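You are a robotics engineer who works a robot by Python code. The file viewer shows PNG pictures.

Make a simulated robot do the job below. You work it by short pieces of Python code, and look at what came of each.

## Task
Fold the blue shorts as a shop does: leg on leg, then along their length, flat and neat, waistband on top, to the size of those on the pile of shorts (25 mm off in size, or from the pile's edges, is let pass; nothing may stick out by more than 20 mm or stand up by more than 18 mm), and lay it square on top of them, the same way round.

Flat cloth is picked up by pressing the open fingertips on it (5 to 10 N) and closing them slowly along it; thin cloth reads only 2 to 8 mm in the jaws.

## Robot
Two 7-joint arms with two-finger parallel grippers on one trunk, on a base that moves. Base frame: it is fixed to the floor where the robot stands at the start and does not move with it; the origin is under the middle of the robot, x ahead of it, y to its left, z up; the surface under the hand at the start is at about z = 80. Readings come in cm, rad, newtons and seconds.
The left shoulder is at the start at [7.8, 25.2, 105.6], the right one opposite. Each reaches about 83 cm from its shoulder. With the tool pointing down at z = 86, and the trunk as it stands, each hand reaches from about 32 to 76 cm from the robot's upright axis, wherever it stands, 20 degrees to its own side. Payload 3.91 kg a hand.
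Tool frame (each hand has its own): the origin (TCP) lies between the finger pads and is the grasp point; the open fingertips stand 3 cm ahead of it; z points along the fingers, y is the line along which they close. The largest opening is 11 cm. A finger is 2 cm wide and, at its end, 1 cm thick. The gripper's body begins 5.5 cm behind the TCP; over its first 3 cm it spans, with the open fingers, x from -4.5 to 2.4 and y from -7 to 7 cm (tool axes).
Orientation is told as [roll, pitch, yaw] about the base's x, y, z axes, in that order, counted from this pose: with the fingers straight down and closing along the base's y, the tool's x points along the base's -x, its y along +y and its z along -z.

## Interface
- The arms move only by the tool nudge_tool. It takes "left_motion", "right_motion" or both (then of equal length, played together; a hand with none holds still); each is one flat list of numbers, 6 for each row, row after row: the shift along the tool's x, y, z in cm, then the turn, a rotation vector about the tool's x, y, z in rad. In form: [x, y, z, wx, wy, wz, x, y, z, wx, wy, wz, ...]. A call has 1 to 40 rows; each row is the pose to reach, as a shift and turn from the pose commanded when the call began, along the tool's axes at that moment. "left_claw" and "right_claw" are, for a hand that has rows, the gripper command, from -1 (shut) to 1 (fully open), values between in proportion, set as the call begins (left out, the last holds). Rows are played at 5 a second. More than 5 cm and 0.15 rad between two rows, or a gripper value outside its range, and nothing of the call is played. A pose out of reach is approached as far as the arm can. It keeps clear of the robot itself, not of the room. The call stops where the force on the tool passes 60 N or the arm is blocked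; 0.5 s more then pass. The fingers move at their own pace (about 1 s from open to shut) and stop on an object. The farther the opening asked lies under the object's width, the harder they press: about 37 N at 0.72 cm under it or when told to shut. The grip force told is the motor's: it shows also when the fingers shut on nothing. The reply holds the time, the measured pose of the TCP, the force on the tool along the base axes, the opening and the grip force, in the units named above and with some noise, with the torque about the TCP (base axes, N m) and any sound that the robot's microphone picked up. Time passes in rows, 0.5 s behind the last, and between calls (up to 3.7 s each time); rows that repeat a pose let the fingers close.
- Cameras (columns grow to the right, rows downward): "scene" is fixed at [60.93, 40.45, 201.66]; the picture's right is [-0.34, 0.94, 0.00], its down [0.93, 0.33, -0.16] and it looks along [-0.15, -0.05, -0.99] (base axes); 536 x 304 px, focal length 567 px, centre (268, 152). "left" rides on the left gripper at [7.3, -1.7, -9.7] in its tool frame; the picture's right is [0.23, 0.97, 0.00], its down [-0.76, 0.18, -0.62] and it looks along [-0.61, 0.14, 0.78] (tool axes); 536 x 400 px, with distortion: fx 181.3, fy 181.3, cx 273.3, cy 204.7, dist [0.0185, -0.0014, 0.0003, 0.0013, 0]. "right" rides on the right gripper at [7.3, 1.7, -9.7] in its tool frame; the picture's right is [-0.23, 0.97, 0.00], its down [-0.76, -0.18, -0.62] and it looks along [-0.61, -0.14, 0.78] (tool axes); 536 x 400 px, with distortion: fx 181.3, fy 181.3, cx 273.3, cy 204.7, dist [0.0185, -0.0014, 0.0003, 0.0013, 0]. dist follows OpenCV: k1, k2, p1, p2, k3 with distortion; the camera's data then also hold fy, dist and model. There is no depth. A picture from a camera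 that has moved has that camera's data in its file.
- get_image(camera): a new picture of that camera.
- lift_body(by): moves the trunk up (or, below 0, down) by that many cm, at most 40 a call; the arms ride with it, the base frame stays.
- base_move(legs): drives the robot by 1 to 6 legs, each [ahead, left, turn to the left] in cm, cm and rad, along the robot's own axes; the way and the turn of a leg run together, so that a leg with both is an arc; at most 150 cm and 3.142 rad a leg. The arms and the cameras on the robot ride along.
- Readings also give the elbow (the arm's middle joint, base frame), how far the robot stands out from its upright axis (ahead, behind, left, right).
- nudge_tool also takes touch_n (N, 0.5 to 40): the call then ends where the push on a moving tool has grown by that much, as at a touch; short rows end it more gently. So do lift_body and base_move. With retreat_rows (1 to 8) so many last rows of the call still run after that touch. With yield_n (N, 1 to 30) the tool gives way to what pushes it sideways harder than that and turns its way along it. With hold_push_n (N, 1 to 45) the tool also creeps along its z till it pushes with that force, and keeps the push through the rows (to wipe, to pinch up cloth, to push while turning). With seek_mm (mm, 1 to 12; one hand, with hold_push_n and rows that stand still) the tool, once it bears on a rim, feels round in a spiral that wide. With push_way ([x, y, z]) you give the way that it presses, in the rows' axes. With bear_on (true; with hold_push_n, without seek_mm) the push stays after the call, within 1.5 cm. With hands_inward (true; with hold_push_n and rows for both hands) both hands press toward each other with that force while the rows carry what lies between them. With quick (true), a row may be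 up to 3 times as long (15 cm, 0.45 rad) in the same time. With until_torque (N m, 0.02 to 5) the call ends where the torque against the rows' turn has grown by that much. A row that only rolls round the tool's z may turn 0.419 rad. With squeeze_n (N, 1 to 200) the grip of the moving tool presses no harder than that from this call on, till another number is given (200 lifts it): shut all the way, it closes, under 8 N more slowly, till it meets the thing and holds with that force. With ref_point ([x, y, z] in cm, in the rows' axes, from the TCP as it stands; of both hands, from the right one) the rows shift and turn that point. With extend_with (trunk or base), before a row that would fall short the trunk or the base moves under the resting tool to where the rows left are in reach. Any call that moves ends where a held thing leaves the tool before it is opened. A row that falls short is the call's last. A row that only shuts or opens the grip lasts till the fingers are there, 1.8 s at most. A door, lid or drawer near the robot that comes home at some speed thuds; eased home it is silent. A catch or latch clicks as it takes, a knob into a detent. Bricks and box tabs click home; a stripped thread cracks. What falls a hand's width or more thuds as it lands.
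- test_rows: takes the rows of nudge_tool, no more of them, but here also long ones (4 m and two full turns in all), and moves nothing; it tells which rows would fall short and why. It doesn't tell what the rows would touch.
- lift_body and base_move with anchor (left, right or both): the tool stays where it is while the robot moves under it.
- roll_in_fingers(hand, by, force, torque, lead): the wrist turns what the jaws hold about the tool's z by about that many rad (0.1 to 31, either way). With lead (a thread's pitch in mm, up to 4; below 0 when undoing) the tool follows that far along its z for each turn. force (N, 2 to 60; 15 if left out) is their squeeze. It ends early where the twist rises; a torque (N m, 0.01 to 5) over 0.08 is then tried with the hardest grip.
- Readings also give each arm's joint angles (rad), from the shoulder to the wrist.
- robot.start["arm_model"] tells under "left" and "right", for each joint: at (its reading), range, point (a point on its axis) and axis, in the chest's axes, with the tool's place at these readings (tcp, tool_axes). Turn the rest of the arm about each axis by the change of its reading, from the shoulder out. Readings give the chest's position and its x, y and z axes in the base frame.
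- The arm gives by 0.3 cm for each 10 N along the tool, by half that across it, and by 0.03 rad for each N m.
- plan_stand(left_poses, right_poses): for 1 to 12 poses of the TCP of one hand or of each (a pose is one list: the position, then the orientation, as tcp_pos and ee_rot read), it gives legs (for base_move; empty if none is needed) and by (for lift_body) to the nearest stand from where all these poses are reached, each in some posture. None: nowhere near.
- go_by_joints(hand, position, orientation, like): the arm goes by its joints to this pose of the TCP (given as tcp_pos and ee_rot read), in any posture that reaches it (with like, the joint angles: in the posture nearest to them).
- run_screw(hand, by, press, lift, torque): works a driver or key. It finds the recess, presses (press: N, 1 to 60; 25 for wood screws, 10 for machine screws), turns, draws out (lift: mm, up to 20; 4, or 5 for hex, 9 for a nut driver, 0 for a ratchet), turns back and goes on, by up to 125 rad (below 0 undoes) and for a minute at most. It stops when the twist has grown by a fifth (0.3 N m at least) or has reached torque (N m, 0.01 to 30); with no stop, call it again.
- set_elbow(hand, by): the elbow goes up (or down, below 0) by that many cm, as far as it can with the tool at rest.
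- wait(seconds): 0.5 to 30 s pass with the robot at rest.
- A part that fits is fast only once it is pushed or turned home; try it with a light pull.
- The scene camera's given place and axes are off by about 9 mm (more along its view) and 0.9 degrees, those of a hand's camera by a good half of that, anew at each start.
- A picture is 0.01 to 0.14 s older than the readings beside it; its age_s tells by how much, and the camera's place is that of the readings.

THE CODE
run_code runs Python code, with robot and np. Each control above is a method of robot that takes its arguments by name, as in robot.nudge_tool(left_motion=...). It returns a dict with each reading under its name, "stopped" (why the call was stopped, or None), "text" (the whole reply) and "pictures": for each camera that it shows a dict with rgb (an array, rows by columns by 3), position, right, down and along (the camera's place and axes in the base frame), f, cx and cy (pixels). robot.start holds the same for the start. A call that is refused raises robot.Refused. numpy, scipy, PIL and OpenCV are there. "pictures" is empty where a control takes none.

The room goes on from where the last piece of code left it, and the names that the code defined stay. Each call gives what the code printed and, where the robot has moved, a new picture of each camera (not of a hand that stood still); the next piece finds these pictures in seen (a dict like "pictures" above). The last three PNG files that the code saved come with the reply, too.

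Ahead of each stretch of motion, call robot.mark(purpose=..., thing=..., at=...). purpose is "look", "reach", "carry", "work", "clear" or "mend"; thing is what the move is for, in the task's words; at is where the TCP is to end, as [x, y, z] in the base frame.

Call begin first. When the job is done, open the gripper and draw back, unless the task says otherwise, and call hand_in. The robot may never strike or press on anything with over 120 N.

Request:
begin()

```text
The code runs in /workdir/runs/start0.
time: 0.0
left_tcp_pos: [30.15, 35.84, 109.28]
left_ee_rot: [0.005, -0.002, 0.0]
left_force: [0.0, 0.0, 0.0]
left_moment: [0.0, 0.0, 0.0]
left_finger_gap: 11.0
left_grip_force: 0.2
left_joint angles: [0.892, 2.149, 0.22, 2.234, 2.351, -1.634, 0.656]
left_elbow: [4.59, 52.71, 124.3]
right_tcp_pos: [36.6, 5.06, 104.57]
right_ee_rot: [-0.004, -0.003, -0.005]
right_force: [0.0, 0.0, 0.0]
right_moment: [0.0, 0.0, 0.0]
right_finger_gap: 11.0
right_grip_force: 0.1
right_joint angles: [2.515, 0.089, -1.388, 1.758, -1.162, 1.707, -1.405]
right_elbow: [38.7, -25.18, 118.41]
trunk travel left (down, up): [-31.9, 19.6]
robot x, y, heading: [-0.09, 0.08, 0.002]
stands out: [46.0, 31.0, 61.0, 32.0]
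chest position: [6.12, -0.02, 106.67]
chest axes: [[0.8423, 0.0, -0.5389], [0.0, 1.0, 0.0], [0.5389, 0.0, 0.8423]]
at 0 s; pictures: scene, right, left
```

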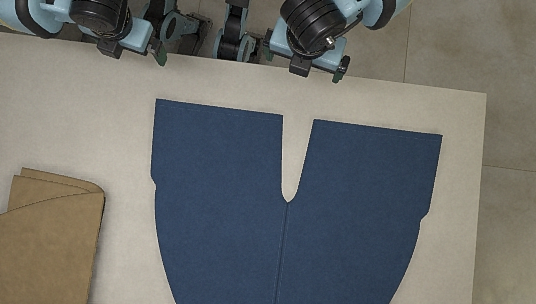

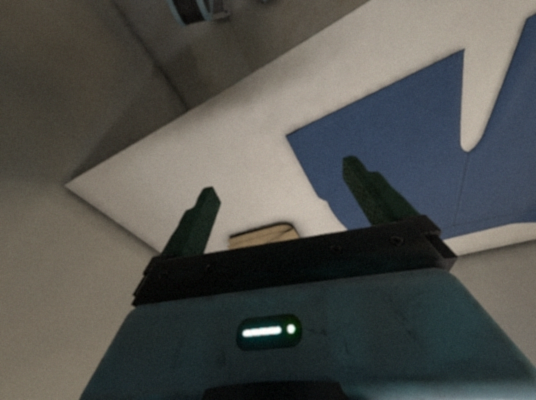

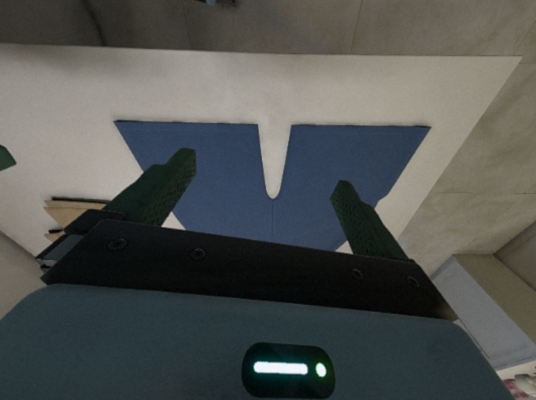

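```python
import numpy as np, cv2, json
from PIL import Image
S=robot.start
print(S.keys())
for k,p in S['pictures'].items():
    print(k,{a:(b if a!='rgb' else b.shape) for a,b in p.items()})
print(S['arm_model'])
P=S['pictures']
for k in P:
    Image.fromarray(P[k]['rgb']).resize((536*3,P[k]['rgb'].shape[0]*3),Image.LANCZOS).save(f's0_{k}.png')
```

```text
dict_keys(['stopped', 'text', 'time', 'left_tcp_pos', 'left_ee_rot', 'left_force', 'left_moment', 'left_finger_gap', 'left_grip_force', 'left_joint angles', 'left_elbow', 'right_tcp_pos', 'right_ee_rot', 'right_force', 'right_moment', 'right_finger_gap', 'right_grip_force', 'right_joint angles', 'right_elbow', 'trunk travel left (down, up)', 'robot x, y, heading', 'stands out', 'chest position', 'chest axes', 'pictures', 'arm_model'])
scene {'position': array([ 60.93,  40.45, 201.66]), 'right': array([-0.3363,  0.9417,  0.    ]), 'down': array([ 0.9296,  0.332 , -0.1602]), 'along': array([-0.1509, -0.0539, -0.9871]), 'f': 567.3, 'cx': 268.0, 'cy': 152.0, 'age_s': 0.094, 'rgb': (304, 536, 3)}
right {'position': array([ 29.27,   6.93, 114.22]), 'right': array([ 0.232 ,  0.9727, -0.0036]), 'down': array([ 0.7593, -0.1787,  0.6257]), 'along': array([ 0.608 , -0.1479, -0.78  ]), 'f': 181.3, 'cx': 273.3, 'cy': 204.7, 'fy': 181.3, 'dist': array([ 0.0185, -0.0014,  0.0003,  0.0013,  0.    ]), 'model': 'radial', 'age_s': 0.104, 'rgb': (400, 536, 3)}
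left {'position': array([ 22.8 ,  34.25, 119.02]), 'right': array([-0.2285,  0.9736,  0.0038]), 'down': array([0.7608, 0.1761, 0.6247]), 'along': array([ 0.6075,  0.1457, -0.7809]), 'f': 181.3, 'cx': 273.3, 'cy': 204.7, 'fy': 181.3, 'dist': array([ 0.0185, -0.0014,  0.0003,  0.0013,  0.    ]), 'model': 'radial', 'age_s': 0.106, 'rgb': (400, 536, 3)}
{'left': {'at': [0.89169, 2.14833, 0.21956, 2.2342, 2.35078, -1.63345, 0.65712], 'range': [[-1.15192, 2.96706], [-0.40143, 2.56563], [-2.56563, 2.56563], [0.03491, 2.51327], [-2.86234, 2.86234], [-2.00713, 2.00713], [-3.00197, 3.00197]], 'point': [[2.0, 18.2, 0.0], [2.0, 25.2, 0.0], [-2.24, 33.56, 3.42], [-10.72, 52.73, 14.04], [-4.64, 48.49, 21.15], [8.58, 35.76, 31.13], [11.55, 35.78, 26.5]], 'axis': [[0.0, -1.0, 0.0], [0.6282, 0.0, 0.7781], [0.4248, -0.8378, -0.3429], [0.773, 0.5328, -0.3442], [-0.6328, 0.6096, -0.4774], [-0.512, -0.7919, -0.3327], [-0.5401, -0.0044, 0.8416]], 'slides': [False, False, False, False, False, False, False], 'tcp': [18.84, 35.84, 15.14], 'tool_axes': [[-0.8416, -0.0003, -0.5401], [-0.0026, 1.0, 0.0035], [0.5401, 0.0044, -0.8416]]}, 'right': {'at': [2.51502, 0.08814, -1.38684, 1.75702, -1.16204, 1.70641, -1.40499], 'range': [[-1.15192, 2.96706], [-0.40143, 2.56563], [-2.56563, 2.56563], [0.03491, 2.51327], [-2.86234, 2.86234], [-2.00713, 2.00713], [-3.00197, 3.00197]], 'point': [[2.0, -18.2, 0.0], [2.0, -25.2, 0.0], [7.83, -26.08, 8.06], [21.14, -25.19, 27.39], [20.81, -15.29, 30.11], [16.55, 5.16, 30.63], [19.53, 5.14, 26.01]], 'axis': [[0.0, -1.0, 0.0], [0.8101, 0.0, -0.5863], [0.584, -0.0881, 0.8069], [-0.8059, -0.1822, 0.5634], [-0.2038, 0.9787, 0.025], [-0.8304, -0.1593, -0.5339], [0.5413, -0.004, -0.8408]], 'slides': [False, False, False, False, False, False, False], 'tcp': [26.84, 5.08, 14.66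], 'tool_axes': [[-0.8408, 0.0058, -0.5413], [0.007, 1.0, -0.0002], [0.5413, -0.004, -0.8408]]}}
at 0 s; pictures: s0_scene.png, s0_right.png, s0_left.png
```

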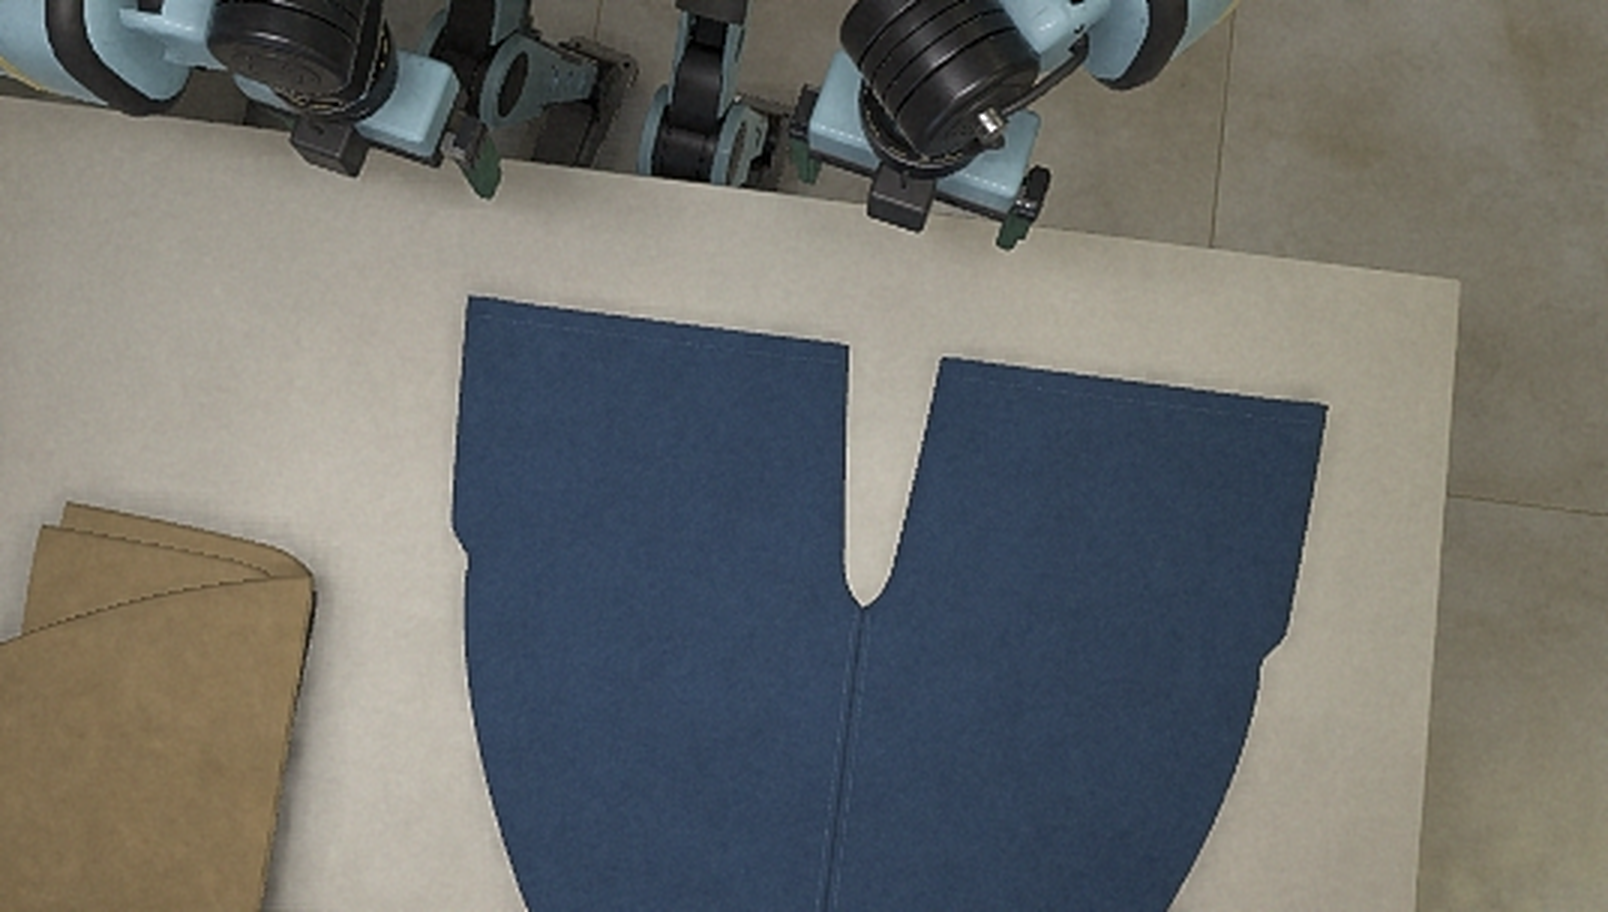

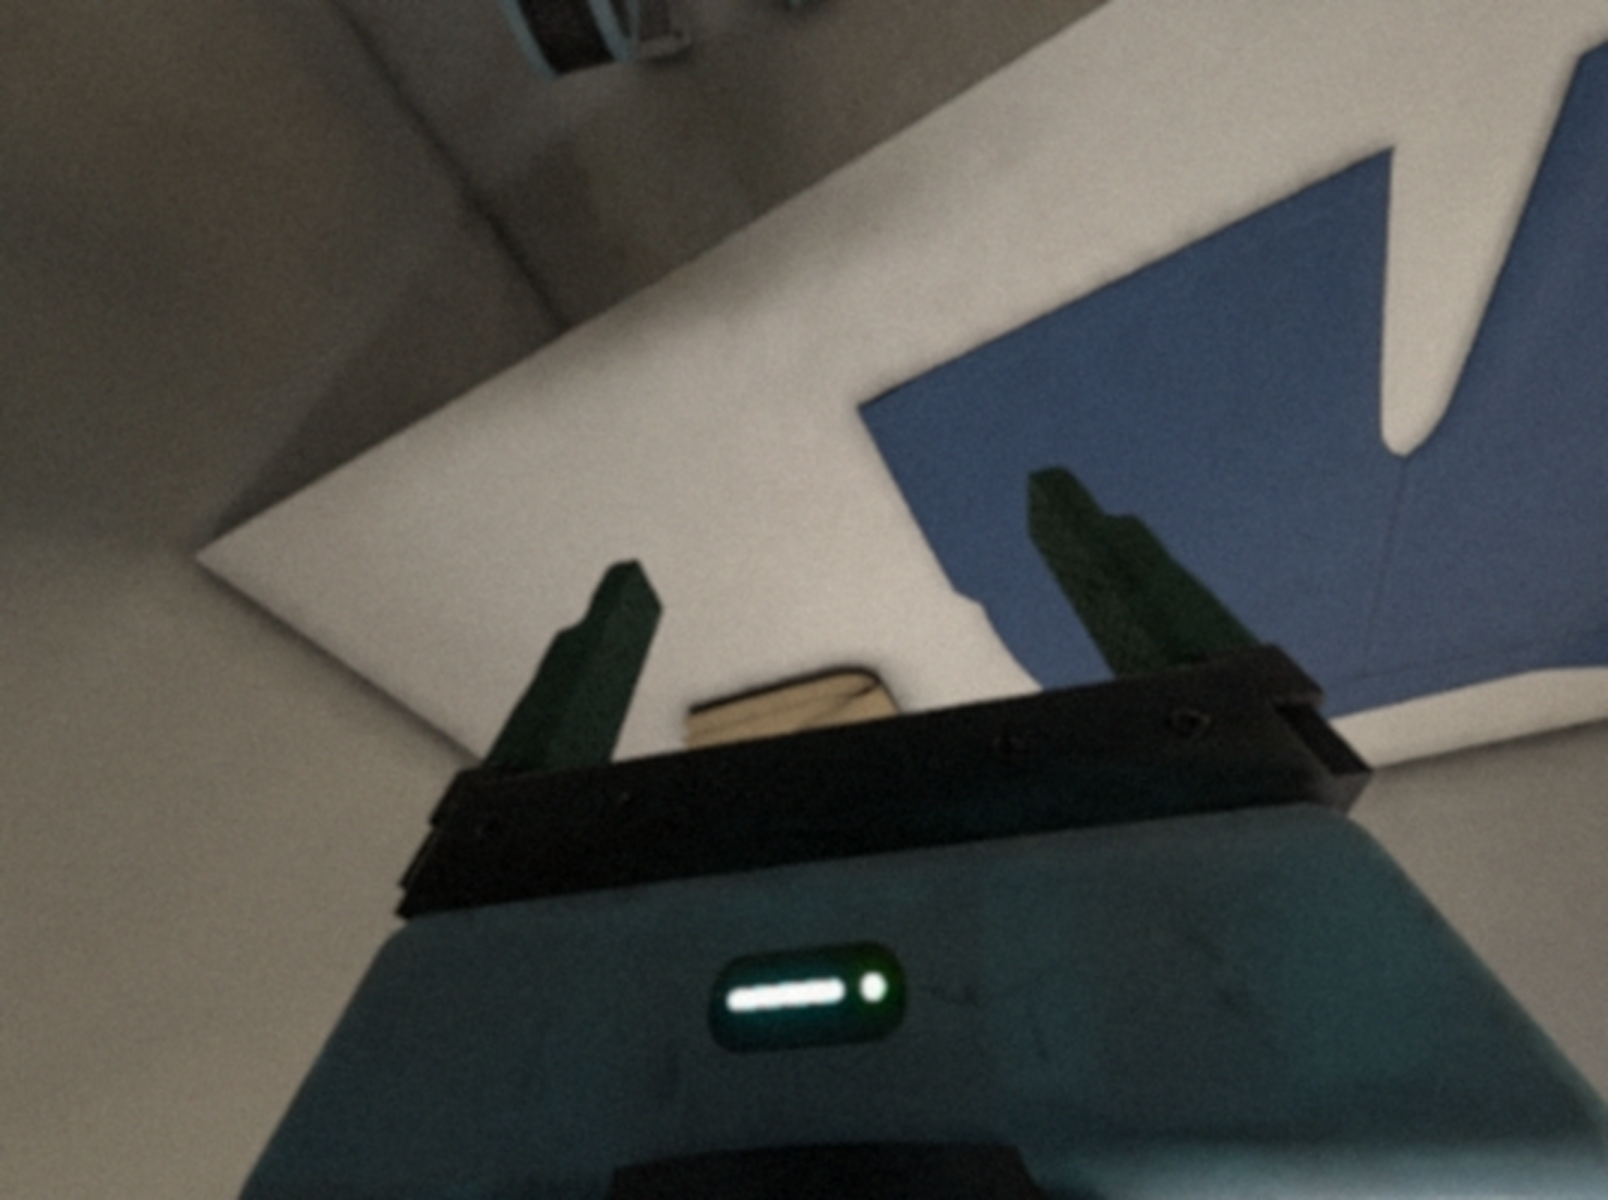

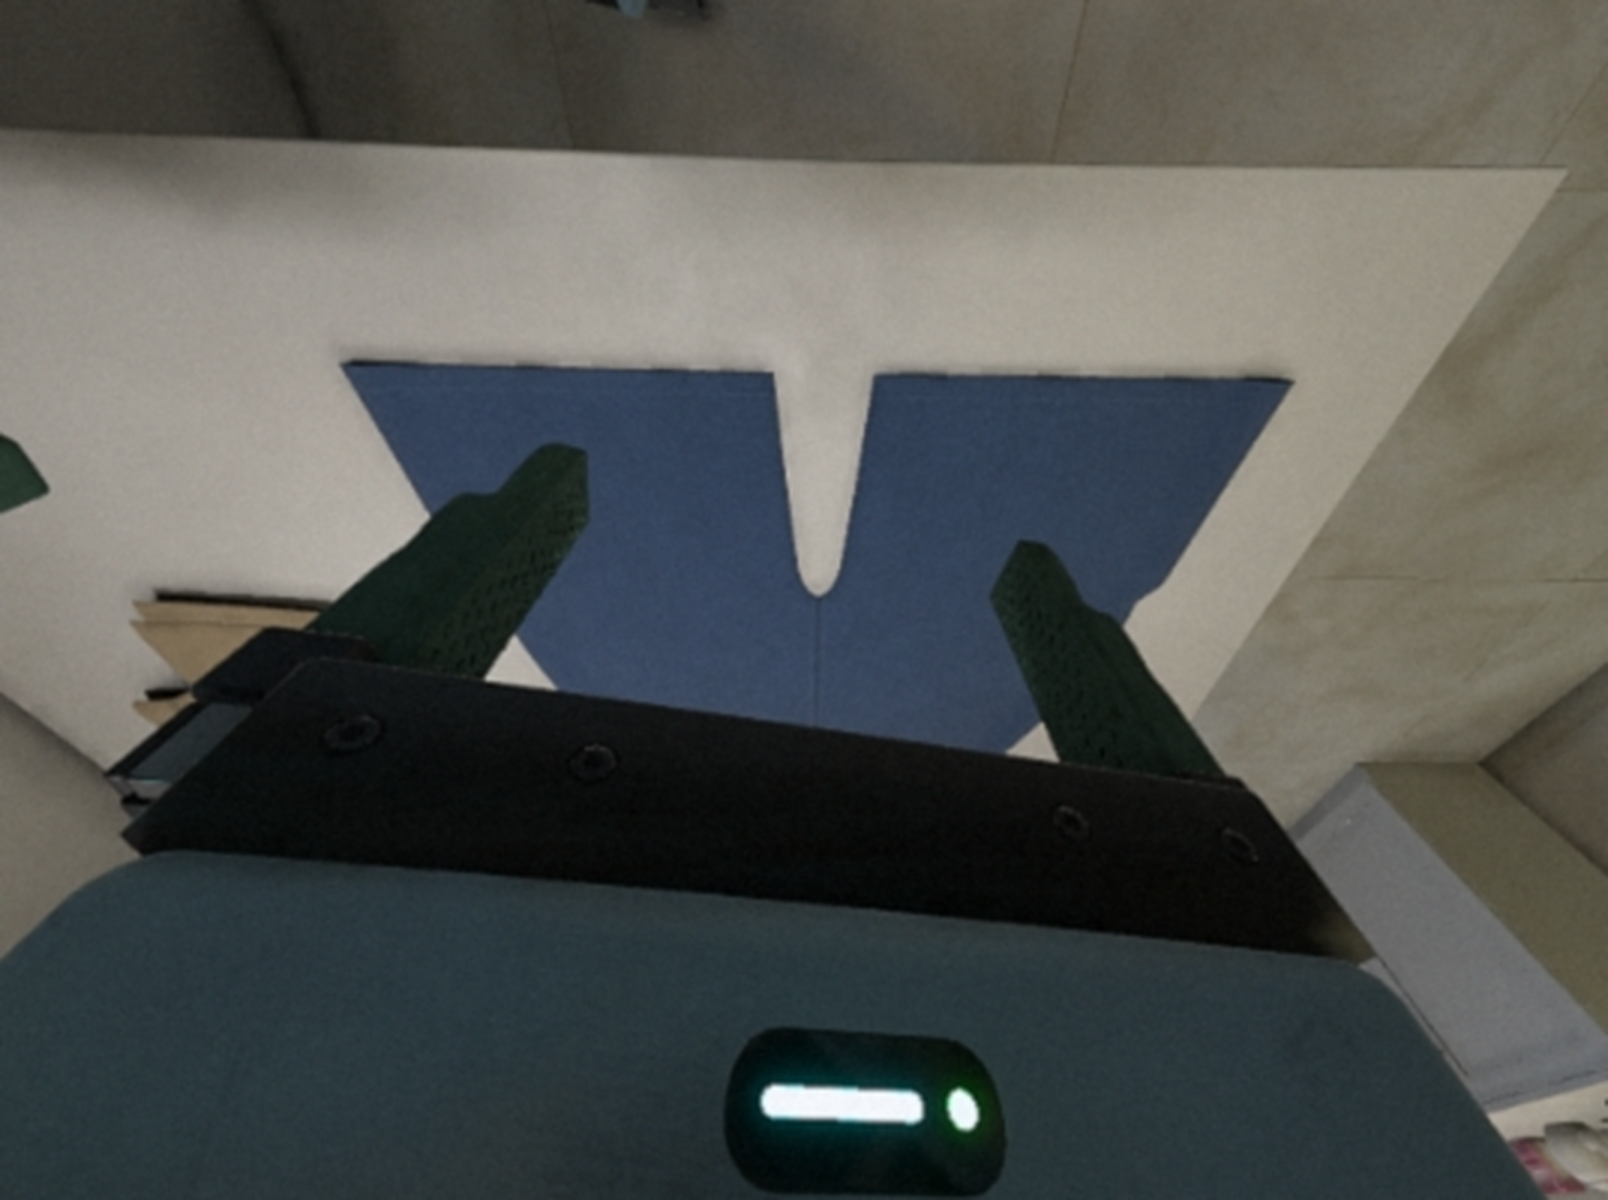

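```python
from scipy.spatial.transform import Rotation as Rot
def camK(p):
    K=np.array([[p['f'],0,p['cx']],[0,p.get('fy',p['f']),p['cy']],[0,0,1.]])
    d=np.array(p.get('dist',np.zeros(5)),float)
    R=np.array([p['right'],p['down'],p['along']],float)
    return K,d,R,np.array(p['position'],float)
def proj(p,X):
    K,d,R,c=camK(p)
    X=np.atleast_2d(X).astype(float)
    Y=(X-c)@R.T
    z=np.maximum(Y[:,2],1e-3)
    x=Y[:,0]/z;y=Y[:,1]/z
    r2=x*x+y*y
    rad=1+d[0]*r2+d[1]*r2*r2+d[4]*r2**3
    xd=x*rad+2*d[2]*x*y+d[3]*(r2+2*x*x)
    yd=y*rad+d[2]*(r2+2*y*y)+2*d[3]*x*y
    uv=np.stack([K[0,0]*xd+K[0,2],K[1,1]*yd+K[1,2]],1)
    uv[(Y[:,2]<0.1)|(r2>6)]=-1000
    return uv
def ray(p,uv):
    K,d,R,c=camK(p)
    uv=np.atleast_2d(uv).astype(float)
    n=cv2.undistortPoints(uv.reshape(-1,1,2),K,d).reshape(-1,2)
    D=np.c_[n,np.ones(len(n))]@R
    return c,D/np.linalg.norm(D,axis=1,keepdims=True)
def back(p,uv,z=80):
    c,D=ray(p,uv)
    t=(z-c[2])/D[:,2]
    return c+D*t[:,None]
def ortho(p,z=80,xr=(20,110),yr=(-50,80),s=10,grid=True):
    # picture right=+y, down=+x
    xs=np.arange(xr[0],xr[1],1/s);ys=np.arange(yr[0],yr[1],1/s)
    XX,YY=np.meshgrid(xs,ys,indexing='ij')
    uv=proj(p,np.c_[XX.ravel(),YY.ravel(),np.full(XX.size,z)]).astype(np.float32)
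    im=cv2.remap(p['rgb'],uv[:,0].reshape(XX.shape),uv[:,1].reshape(XX.shape),cv2.INTER_CUBIC)
    im=np.ascontiguousarray(im)
    if grid:
        ov=im.copy()
        for x in range(int(np.ceil(xr[0]/10)*10),int(xr[1]),10):
            r=int((x-xr[0])*s);cv2.line(ov,(0,r),(im.shape[1],r),(255,255,0),1);cv2.putText(im,str(x),(2,r-2),0,0.5,(255,0,0),1);cv2.putText(ov,str(x),(2,r-2),0,0.5,(255,0,0),1)
        for y in range(int(np.ceil(yr[0]/10)*10),int(yr[1]),10):
            r=int((y-yr[0])*s);cv2.line(ov,(r,0),(r,im.shape[0]),(255,255,0),1);cv2.putText(im,str(y),(r+2,14),0,0.5,(255,0,0),1);cv2.putText(ov,str(y),(r+2,14),0,0.5,(255,0,0),1)
        im=cv2.addWeighted(im,0.7,ov,0.3,0)
    return im
def save(im,n): Image.fromarray(im).save(n)
for k in P: save(ortho(P[k],xr=(10,110),yr=(-60,90)),f'o_{k}.png')
```

```text
at 0 s; pictures: o_scene.png, o_right.png, o_left.png
```

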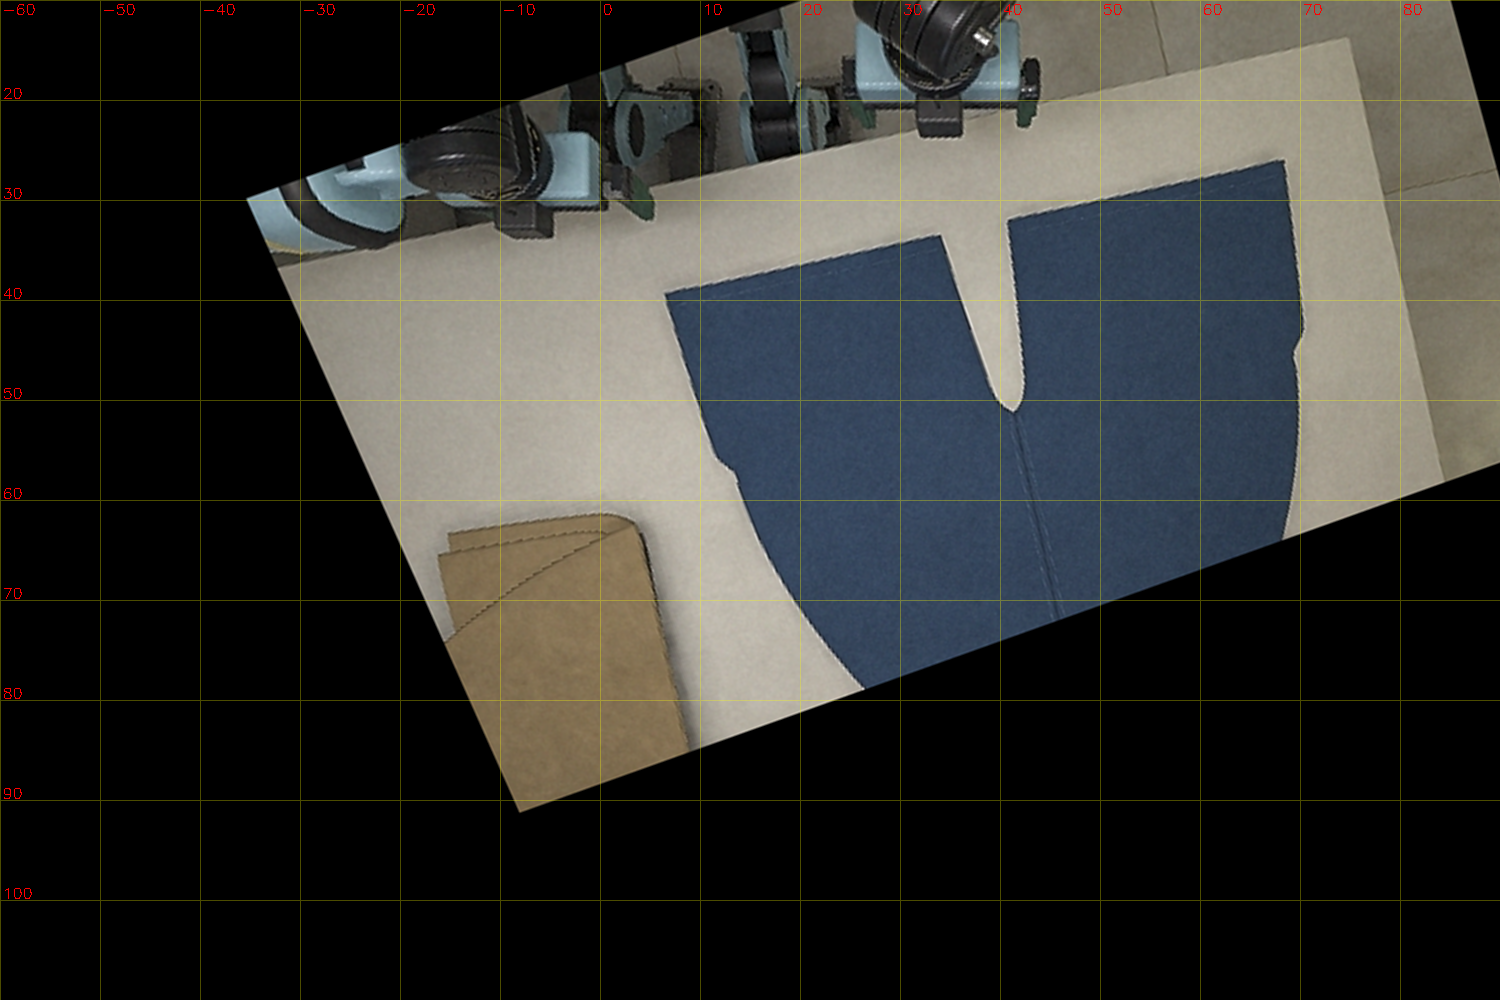

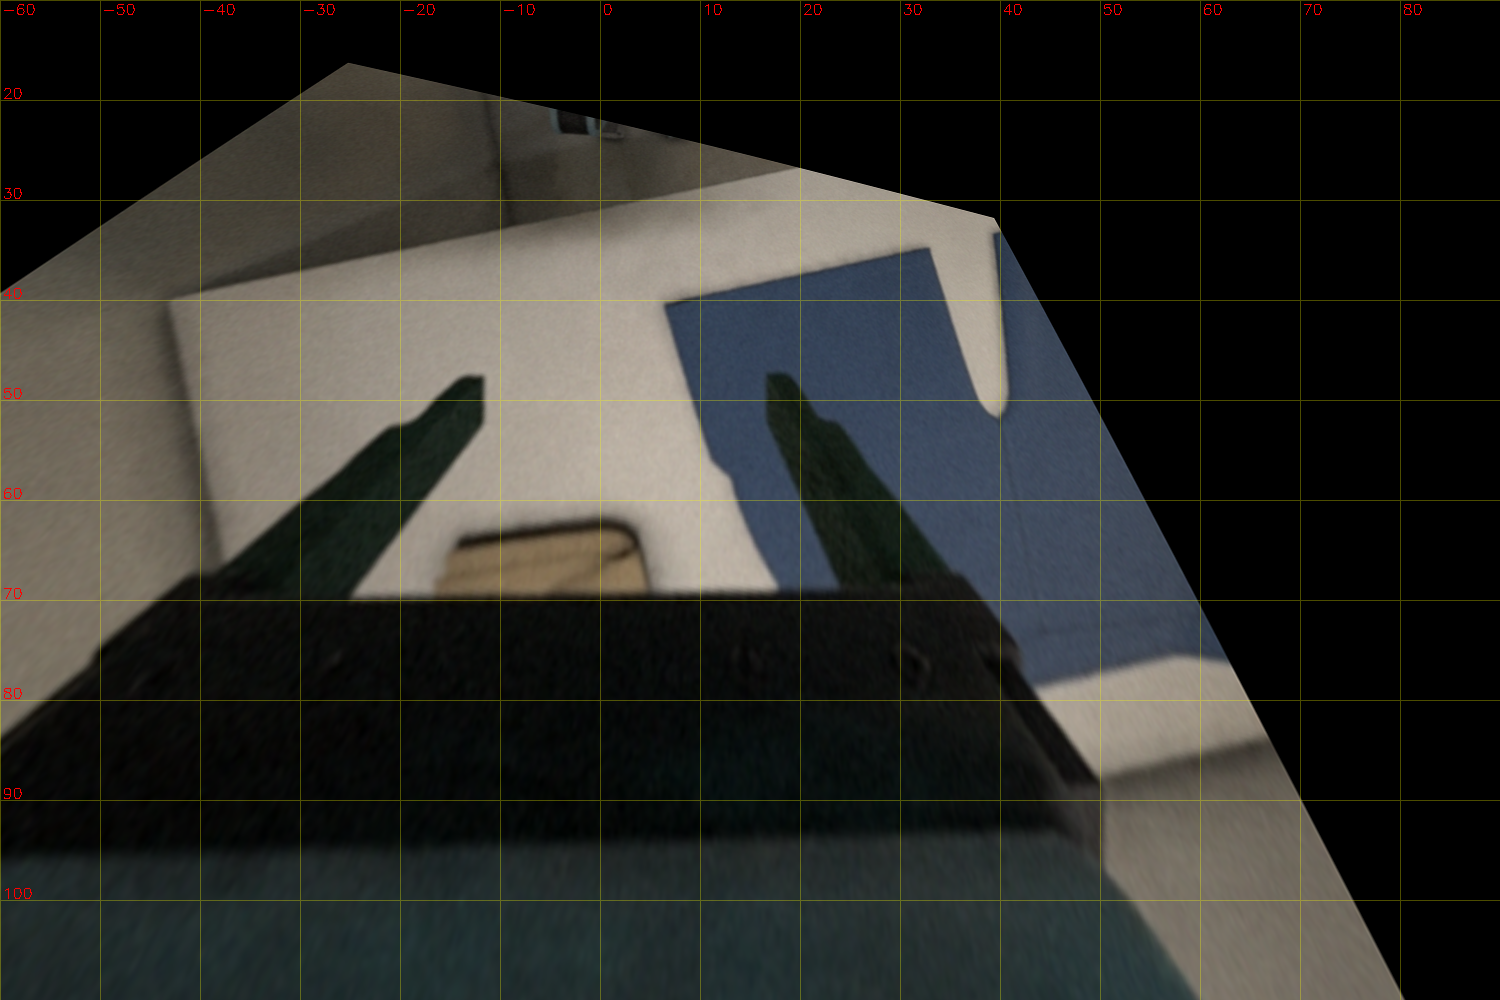

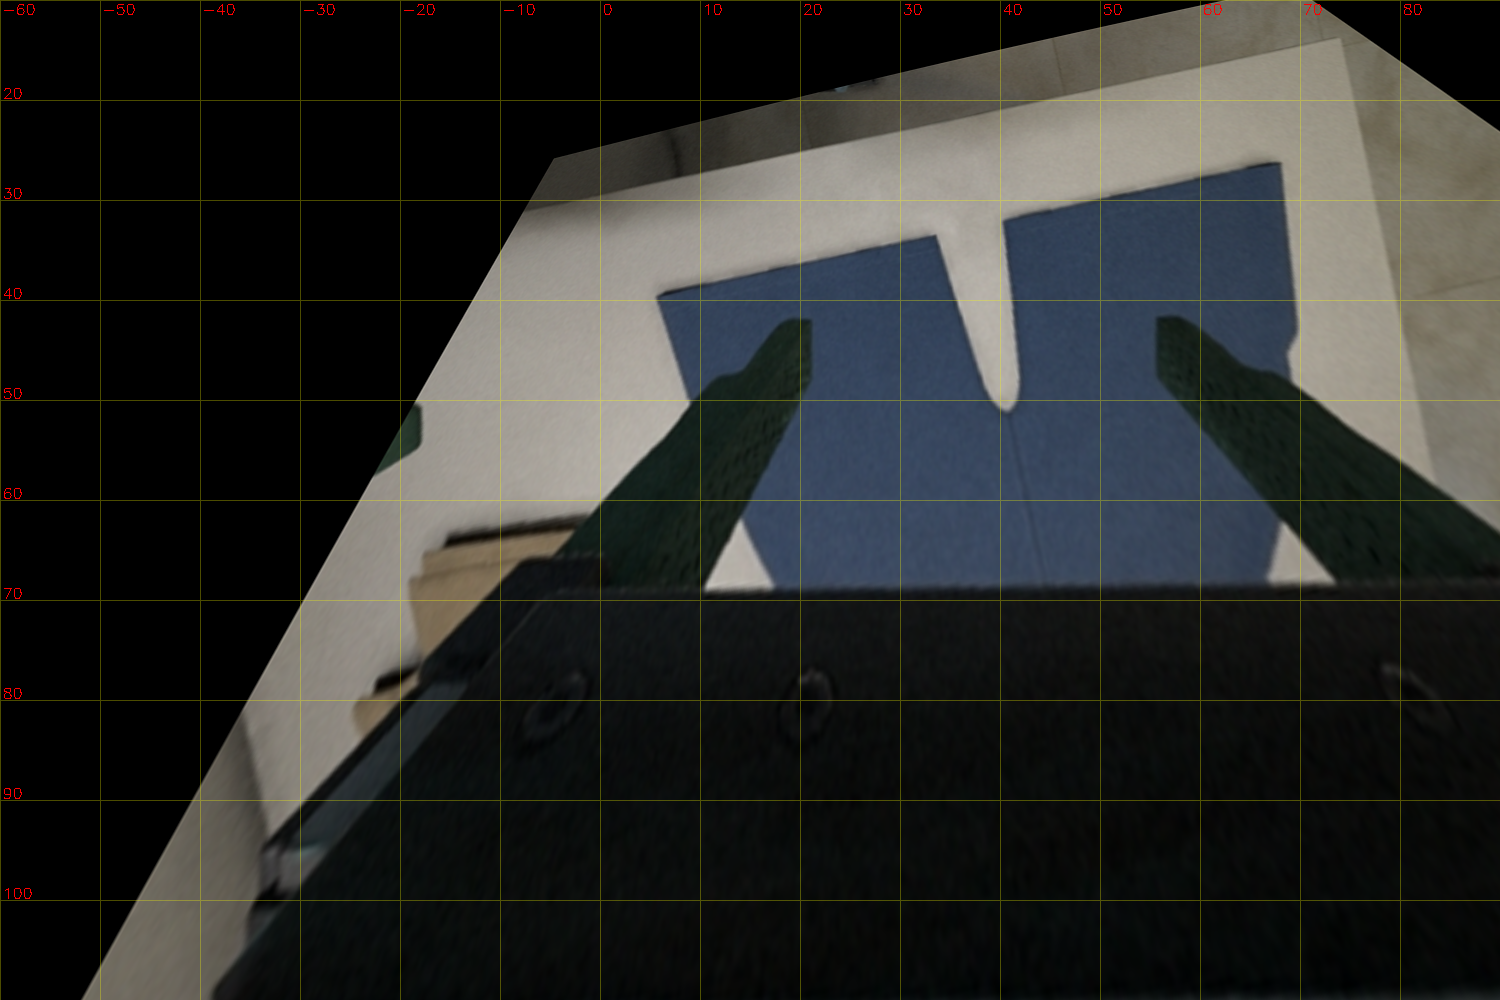

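```python
def avg(cam,n=4):
    ps=[]
    for i in range(n):
        r=robot.get_image(camera=cam)
        ps.append(r['pictures'][cam] if 'pictures' in r else r)
    p=dict(ps[-1]); p['rgb']=np.mean([q['rgb'].astype(float) for q in ps],0).round().astype(np.uint8)
    return p
sc0=avg('scene',4)
# table front edge
print(back(sc0,[[1459/3,281/3],[800/3,196/3],[0,97/3],[1415/3,910/3]]))
a=back(sc0,[[1459/3,281/3],[0,97/3]]); TH=np.arctan2(-(a[0,0]-a[1,0]),a[0,1]-a[1,1]); print(TH)
Rt=Rot.from_euler('z',TH).as_matrix()
def W(p): return np.asarray(p,float)@Rt.T   # table->world
def T(p): return np.asarray(p,float)@Rt     # world->table
def orthoT(p,z=80,ur=(20,105),vr=(-55,75),s=10,grid=True,step=10,gain=1.0):
    us=np.arange(ur[0],ur[1],1/s);vs=np.arange(vr[0],vr[1],1/s)
    XX,YY=np.meshgrid(us,vs,indexing='ij')
    uv=proj(p,W(np.c_[XX.ravel(),YY.ravel(),np.full(XX.size,z)])).astype(np.float32)
    im=cv2.remap(p['rgb'],uv[:,0].reshape(XX.shape),uv[:,1].reshape(XX.shape),cv2.INTER_CUBIC)
    im=np.ascontiguousarray(np.clip(im*gain,0,255).astype(np.uint8))
    if grid:
        ov=im.copy()
        for x in range(int(np.ceil(ur[0]/step)*step),int(ur[1]),step):
            r=int(round((x-ur[0])*s));cv2.line(ov,(0,r),(im.shape[1],r),(255,255,0),1)
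            for q in (im,ov): cv2.putText(q,str(x),(2,r-2),0,0.5,(255,0,0),1)
        for y in range(int(np.ceil(vr[0]/step)*step),int(vr[1]),step):
            r=int(round((y-vr[0])*s));cv2.line(ov,(r,0),(r,im.shape[0]),(255,255,0),1)
            for q in (im,ov): cv2.putText(q,str(y),(r+2,14),0,0.5,(255,0,0),1)
        im=cv2.addWeighted(im,0.7,ov,0.3,0)
    return im
save(orthoT(sc0,s=12,ur=(20,95),vr=(-40,75),gain=1.3),'a.png')
r0=avg('right',6); l0=avg('left',4)
save(orthoT(r0,s=12,ur=(20,105),vr=(-55,70),gain=1.3),'b.png')
save(orthoT(l0,s=12,ur=(20,105),vr=(-55,75),gain=1.3),'c.png')
```

```text
[[ 13.81194536  74.84225052  80.        ]
 [ 24.01024195  26.94806935  80.        ]
 [ 36.922602   -32.14009986  80.        ]
 [ 58.13556451  84.48435852  80.        ]]
0.2127538300006903
at 0 s; pictures: a.png, b.png, c.png
```

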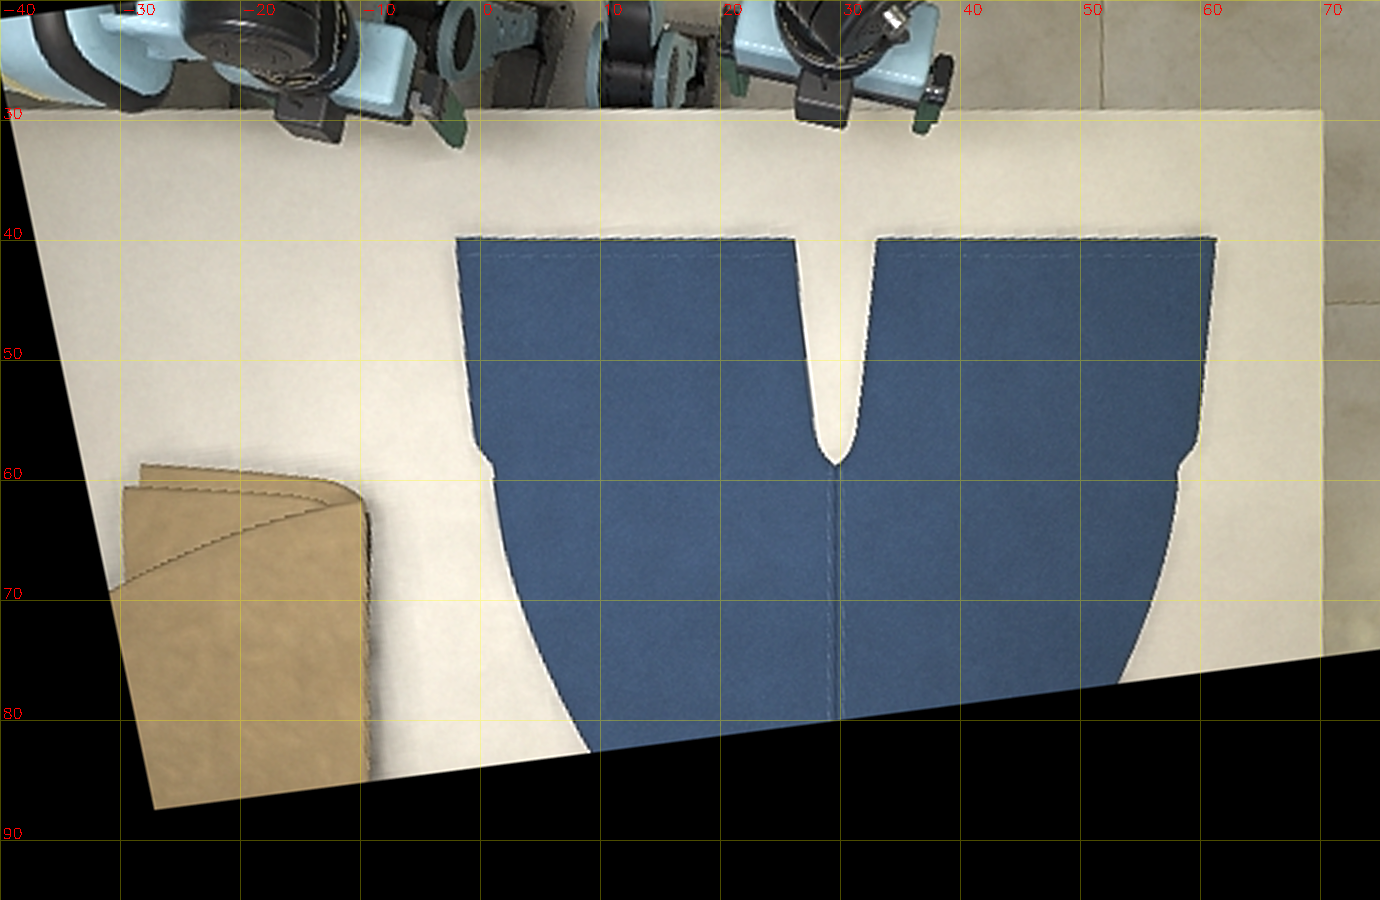

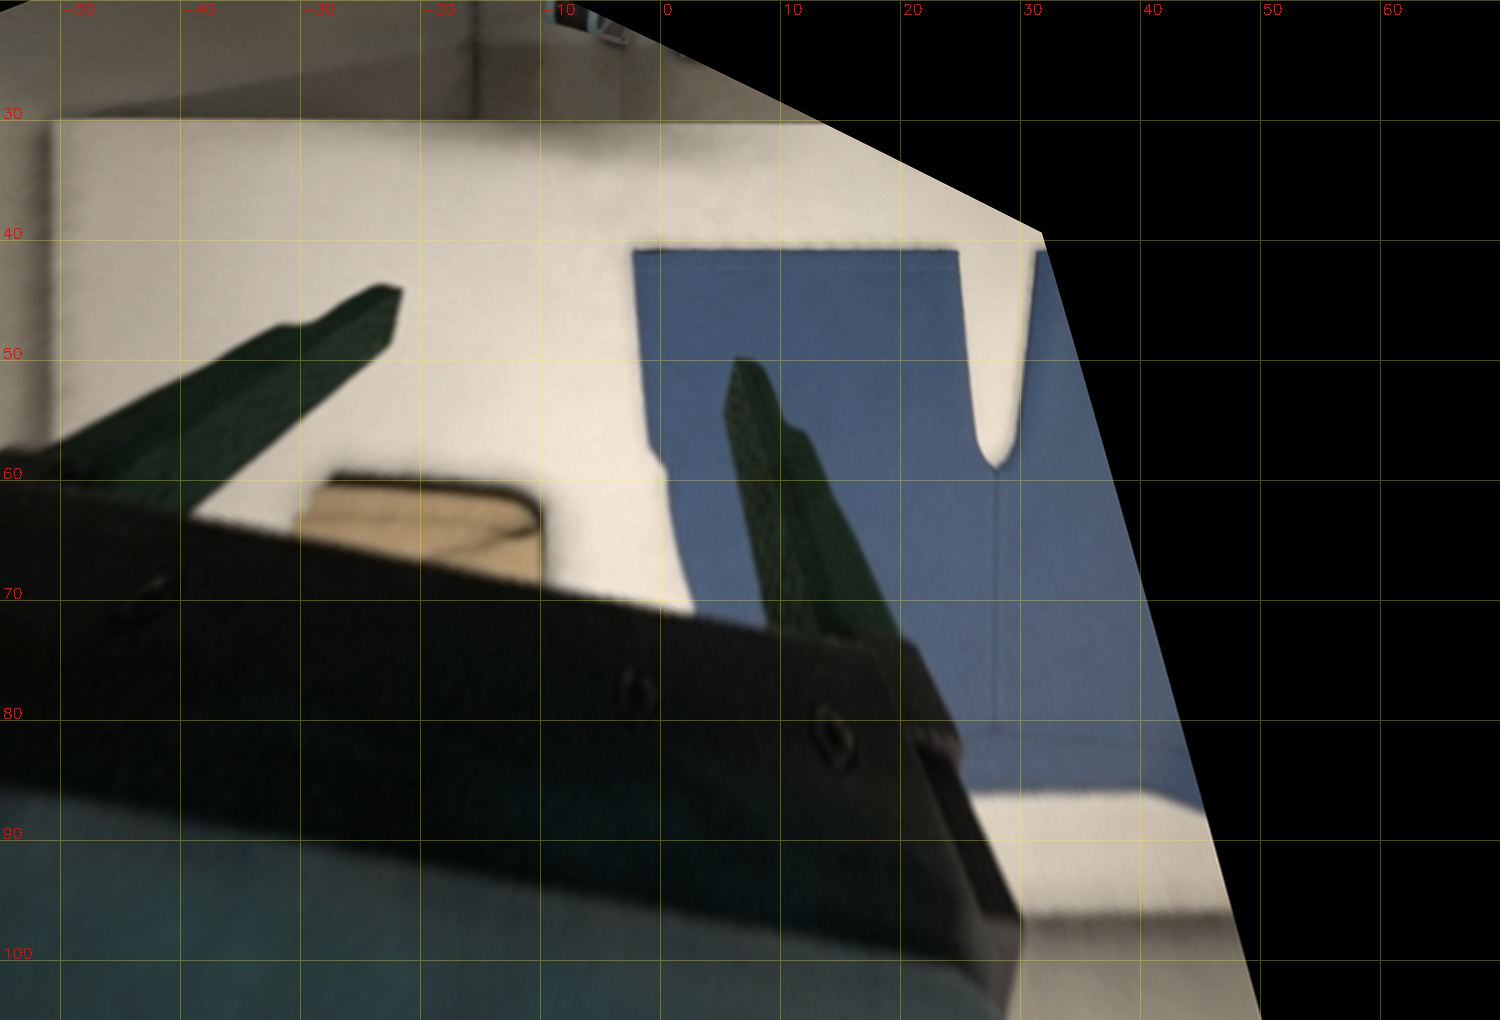

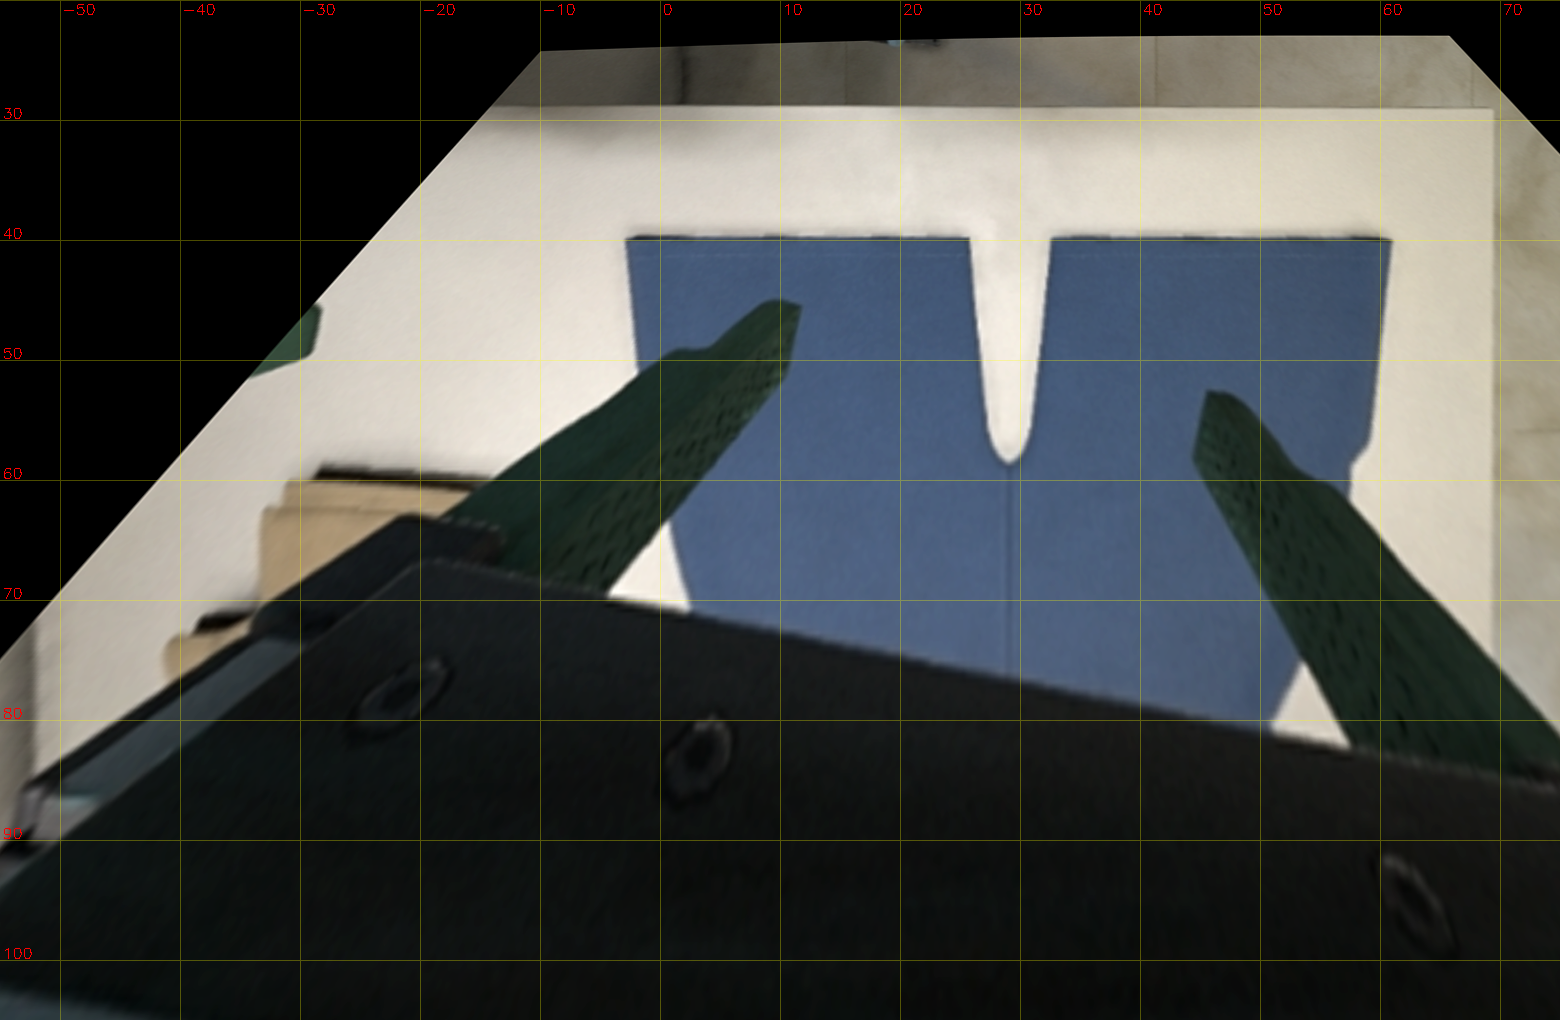

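```python
R0=np.diag([-1.,1,-1])
def Rw(e): return Rot.from_euler('xyz',e).as_matrix()@R0
def eul(R): return Rot.from_matrix(R@R0.T).as_euler('xyz')
def RT(roll=0,pitch=0,yaw=0):
    # table-frame tool orientation: first yaw about vertical, then pitch about v, then roll about u (degrees)
    return Rt@Rot.from_euler('x',roll,degrees=True).as_matrix()@Rot.from_euler('y',pitch,degrees=True).as_matrix()@Rot.from_euler('z',yaw,degrees=True).as_matrix()@R0
TIP=3.0
def pose(tip,roll=0,pitch=0,yaw=0):
    R=RT(roll,pitch,yaw); return (W(tip)-TIP*R[:,2],R)
last=S
def cur(h,r=None):
    r=r or last
    return np.array(r[h+'_tcp_pos'],float),Rw(r[h+'_ee_rot'])
def rows(p0,poses):
    out=[]
    for p,R in poses:
        out+=list(p0[1].T@(p-p0[0]))+list(Rot.from_matrix(p0[1].T@R).as_rotvec())
    return [float(x) for x in out]
def lst(po): return [float(x) for x in list(po[0])+list(eul(po[1]))]
print(RT(0,-30,0)[:,2],RT(30,0,0)[:,2])
# option 2: left far, right near
for name,L,Rr in [
 ('L far start',[pose([85,13,80],0,-30)],[pose([42,0,80],0,10)]),
 ('L far end',[pose([85,46,81],-30,-30)],[pose([42,59,81],-30,10)]),
 ('R far start',[pose([42,0,80],0,10)],[pose([85,13,80],0,-30)]),
 ('R far end',[pose([42,59,81],-30,10)],[pose([85,46,81],-30,-30)]),
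 ('L far all',[pose([85,13,80],0,-30),pose([85,46,81],-30,-30)],[pose([42,0,80],0,10),pose([42,59,81],-30,10)]),
 ('R far all',[pose([42,0,80],0,10),pose([42,59,81],-30,10)],[pose([85,13,80],0,-30),pose([85,46,81],-30,-30)]),
 ]:
    try:
        r=robot.plan_stand(left_poses=[lst(p) for p in L],right_poses=[lst(p) for p in Rr]); print(name,r['text'] if isinstance(r,dict) else r)
    except Exception as e: print(name,e)
```

```text
[ 0.48872657  0.10557622 -0.8660254 ] [-0.10557622  0.48872657 -0.8660254 ]
L far start legs: [[15.0, 0.0, 0.0]]
by: 0.0
L far end legs: [[7.5, 105.0, 0.0], [0.0, 0.0, -1.047]]
by: 0.0
R far start legs: [[15.0, 7.5, 0.0], [0.0, 0.0, 0.524]]
by: 0.0
R far end legs: [[0.0, 37.5, 0.0], [0.0, 0.0, 1.047]]
by: -10.0
L far all legs: None
by: None
R far all legs: None
by: None
at 0 s; pictures: scene
```

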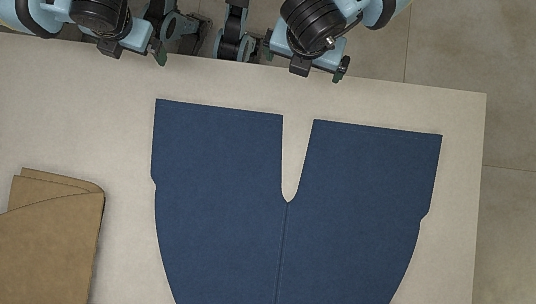

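```python
AM=S['arm_model']
def fk(h,q,full=False):
    m=AM[h]; Rm=np.eye(3); t=np.zeros(3); pts=[];axs=[]
    for i in range(7):
        a=np.array(m['axis'][i]);a=a/np.linalg.norm(a);p=np.array(m['point'][i])
        pts.append(Rm@p+t);axs.append(Rm@a)
        Ri=Rot.from_rotvec(a*(q[i]-m['at'][i])).as_matrix()
        t=Rm@(p-Ri@p)+t; Rm=Rm@Ri
    tcp=Rm@np.array(m['tcp'])+t; Rr=Rm@np.array(m['tool_axes']).T
    return (tcp,Rr,np.array(pts),np.array(axs)) if full else (tcp,Rr)
CP=np.array(S['chest position']);CA=np.array(S['chest axes']).T
for h in ('left','right'):
    p,R,pts,_=fk(h,S[h+'_joint angles'],True); print(CP+CA@p,eul(CA@R),(CP+pts@CA.T).round(1))
def base_T(u,v,hd):  # base pose in table coords, heading relative to table (deg) -> world R,t
    return Rot.from_euler('z',TH+np.radians(hd)).as_matrix(),W([u,v,0])
def curbase():
    x,y,a=last['robot x, y, heading']; return Rot.from_euler('z',a).as_matrix(),np.array([x,y,0])
def rebase(po,B):
    Rb,tb=B;Rc,tc=curbase()
    return (Rc@Rb.T@(po[0]-tb)+tc,Rc@Rb.T@po[1])
def test(L=None,R=None,B=None):
    kw={}
    if L is not None: kw['left_motion']=rows(cur('left'),[rebase(p,B) if B else p for p in L])
    if R is not None: kw['right_motion']=rows(cur('right'),[rebase(p,B) if B else p for p in R])
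    try:
        r=robot.test_rows(**kw); return r['text']
    except Exception as e: return 'REF '+str(e)
for B in [(14,0,-12),(14,10,-20),(14,20,-25)]:
    print(B,test([pose([85,13,90],0,-30),pose([85,13,80],0,-30)],[pose([42,0,90],0,10),pose([42,0,80],0,10)],base_T(*B)))
```

```text
[ 30.13870194  35.82230624 109.29656553] [ 0.00515661 -0.0015987  -0.00070743] [[  7.8  18.2 105.6]
 [  7.8  25.2 105.6]
 [  6.1  33.5 110.8]
 [  4.6  52.7 124.3]
 [ 13.6  48.5 127. ]
 [ 30.1  35.7 128.3]
 [ 30.1  35.8 122.8]]
[ 36.6410373    5.00582292 104.51608219] [-0.00567815 -0.0029618  -0.00610254] [[  7.8 -18.2 105.6]
 [  7.8 -25.2 105.6]
 [ 17.1 -26.1 109.2]
 [ 38.7 -25.2 118.3]
 [ 39.9 -15.3 120.8]
 [ 36.6   5.1 123.5]
 [ 36.6   5.1 118. ]]
(14, 0, -12) every row is in reach
(14, 10, -20) every row is in reach
(14, 20, -25) every row is in reach
at 0 s; pictures: scene
```

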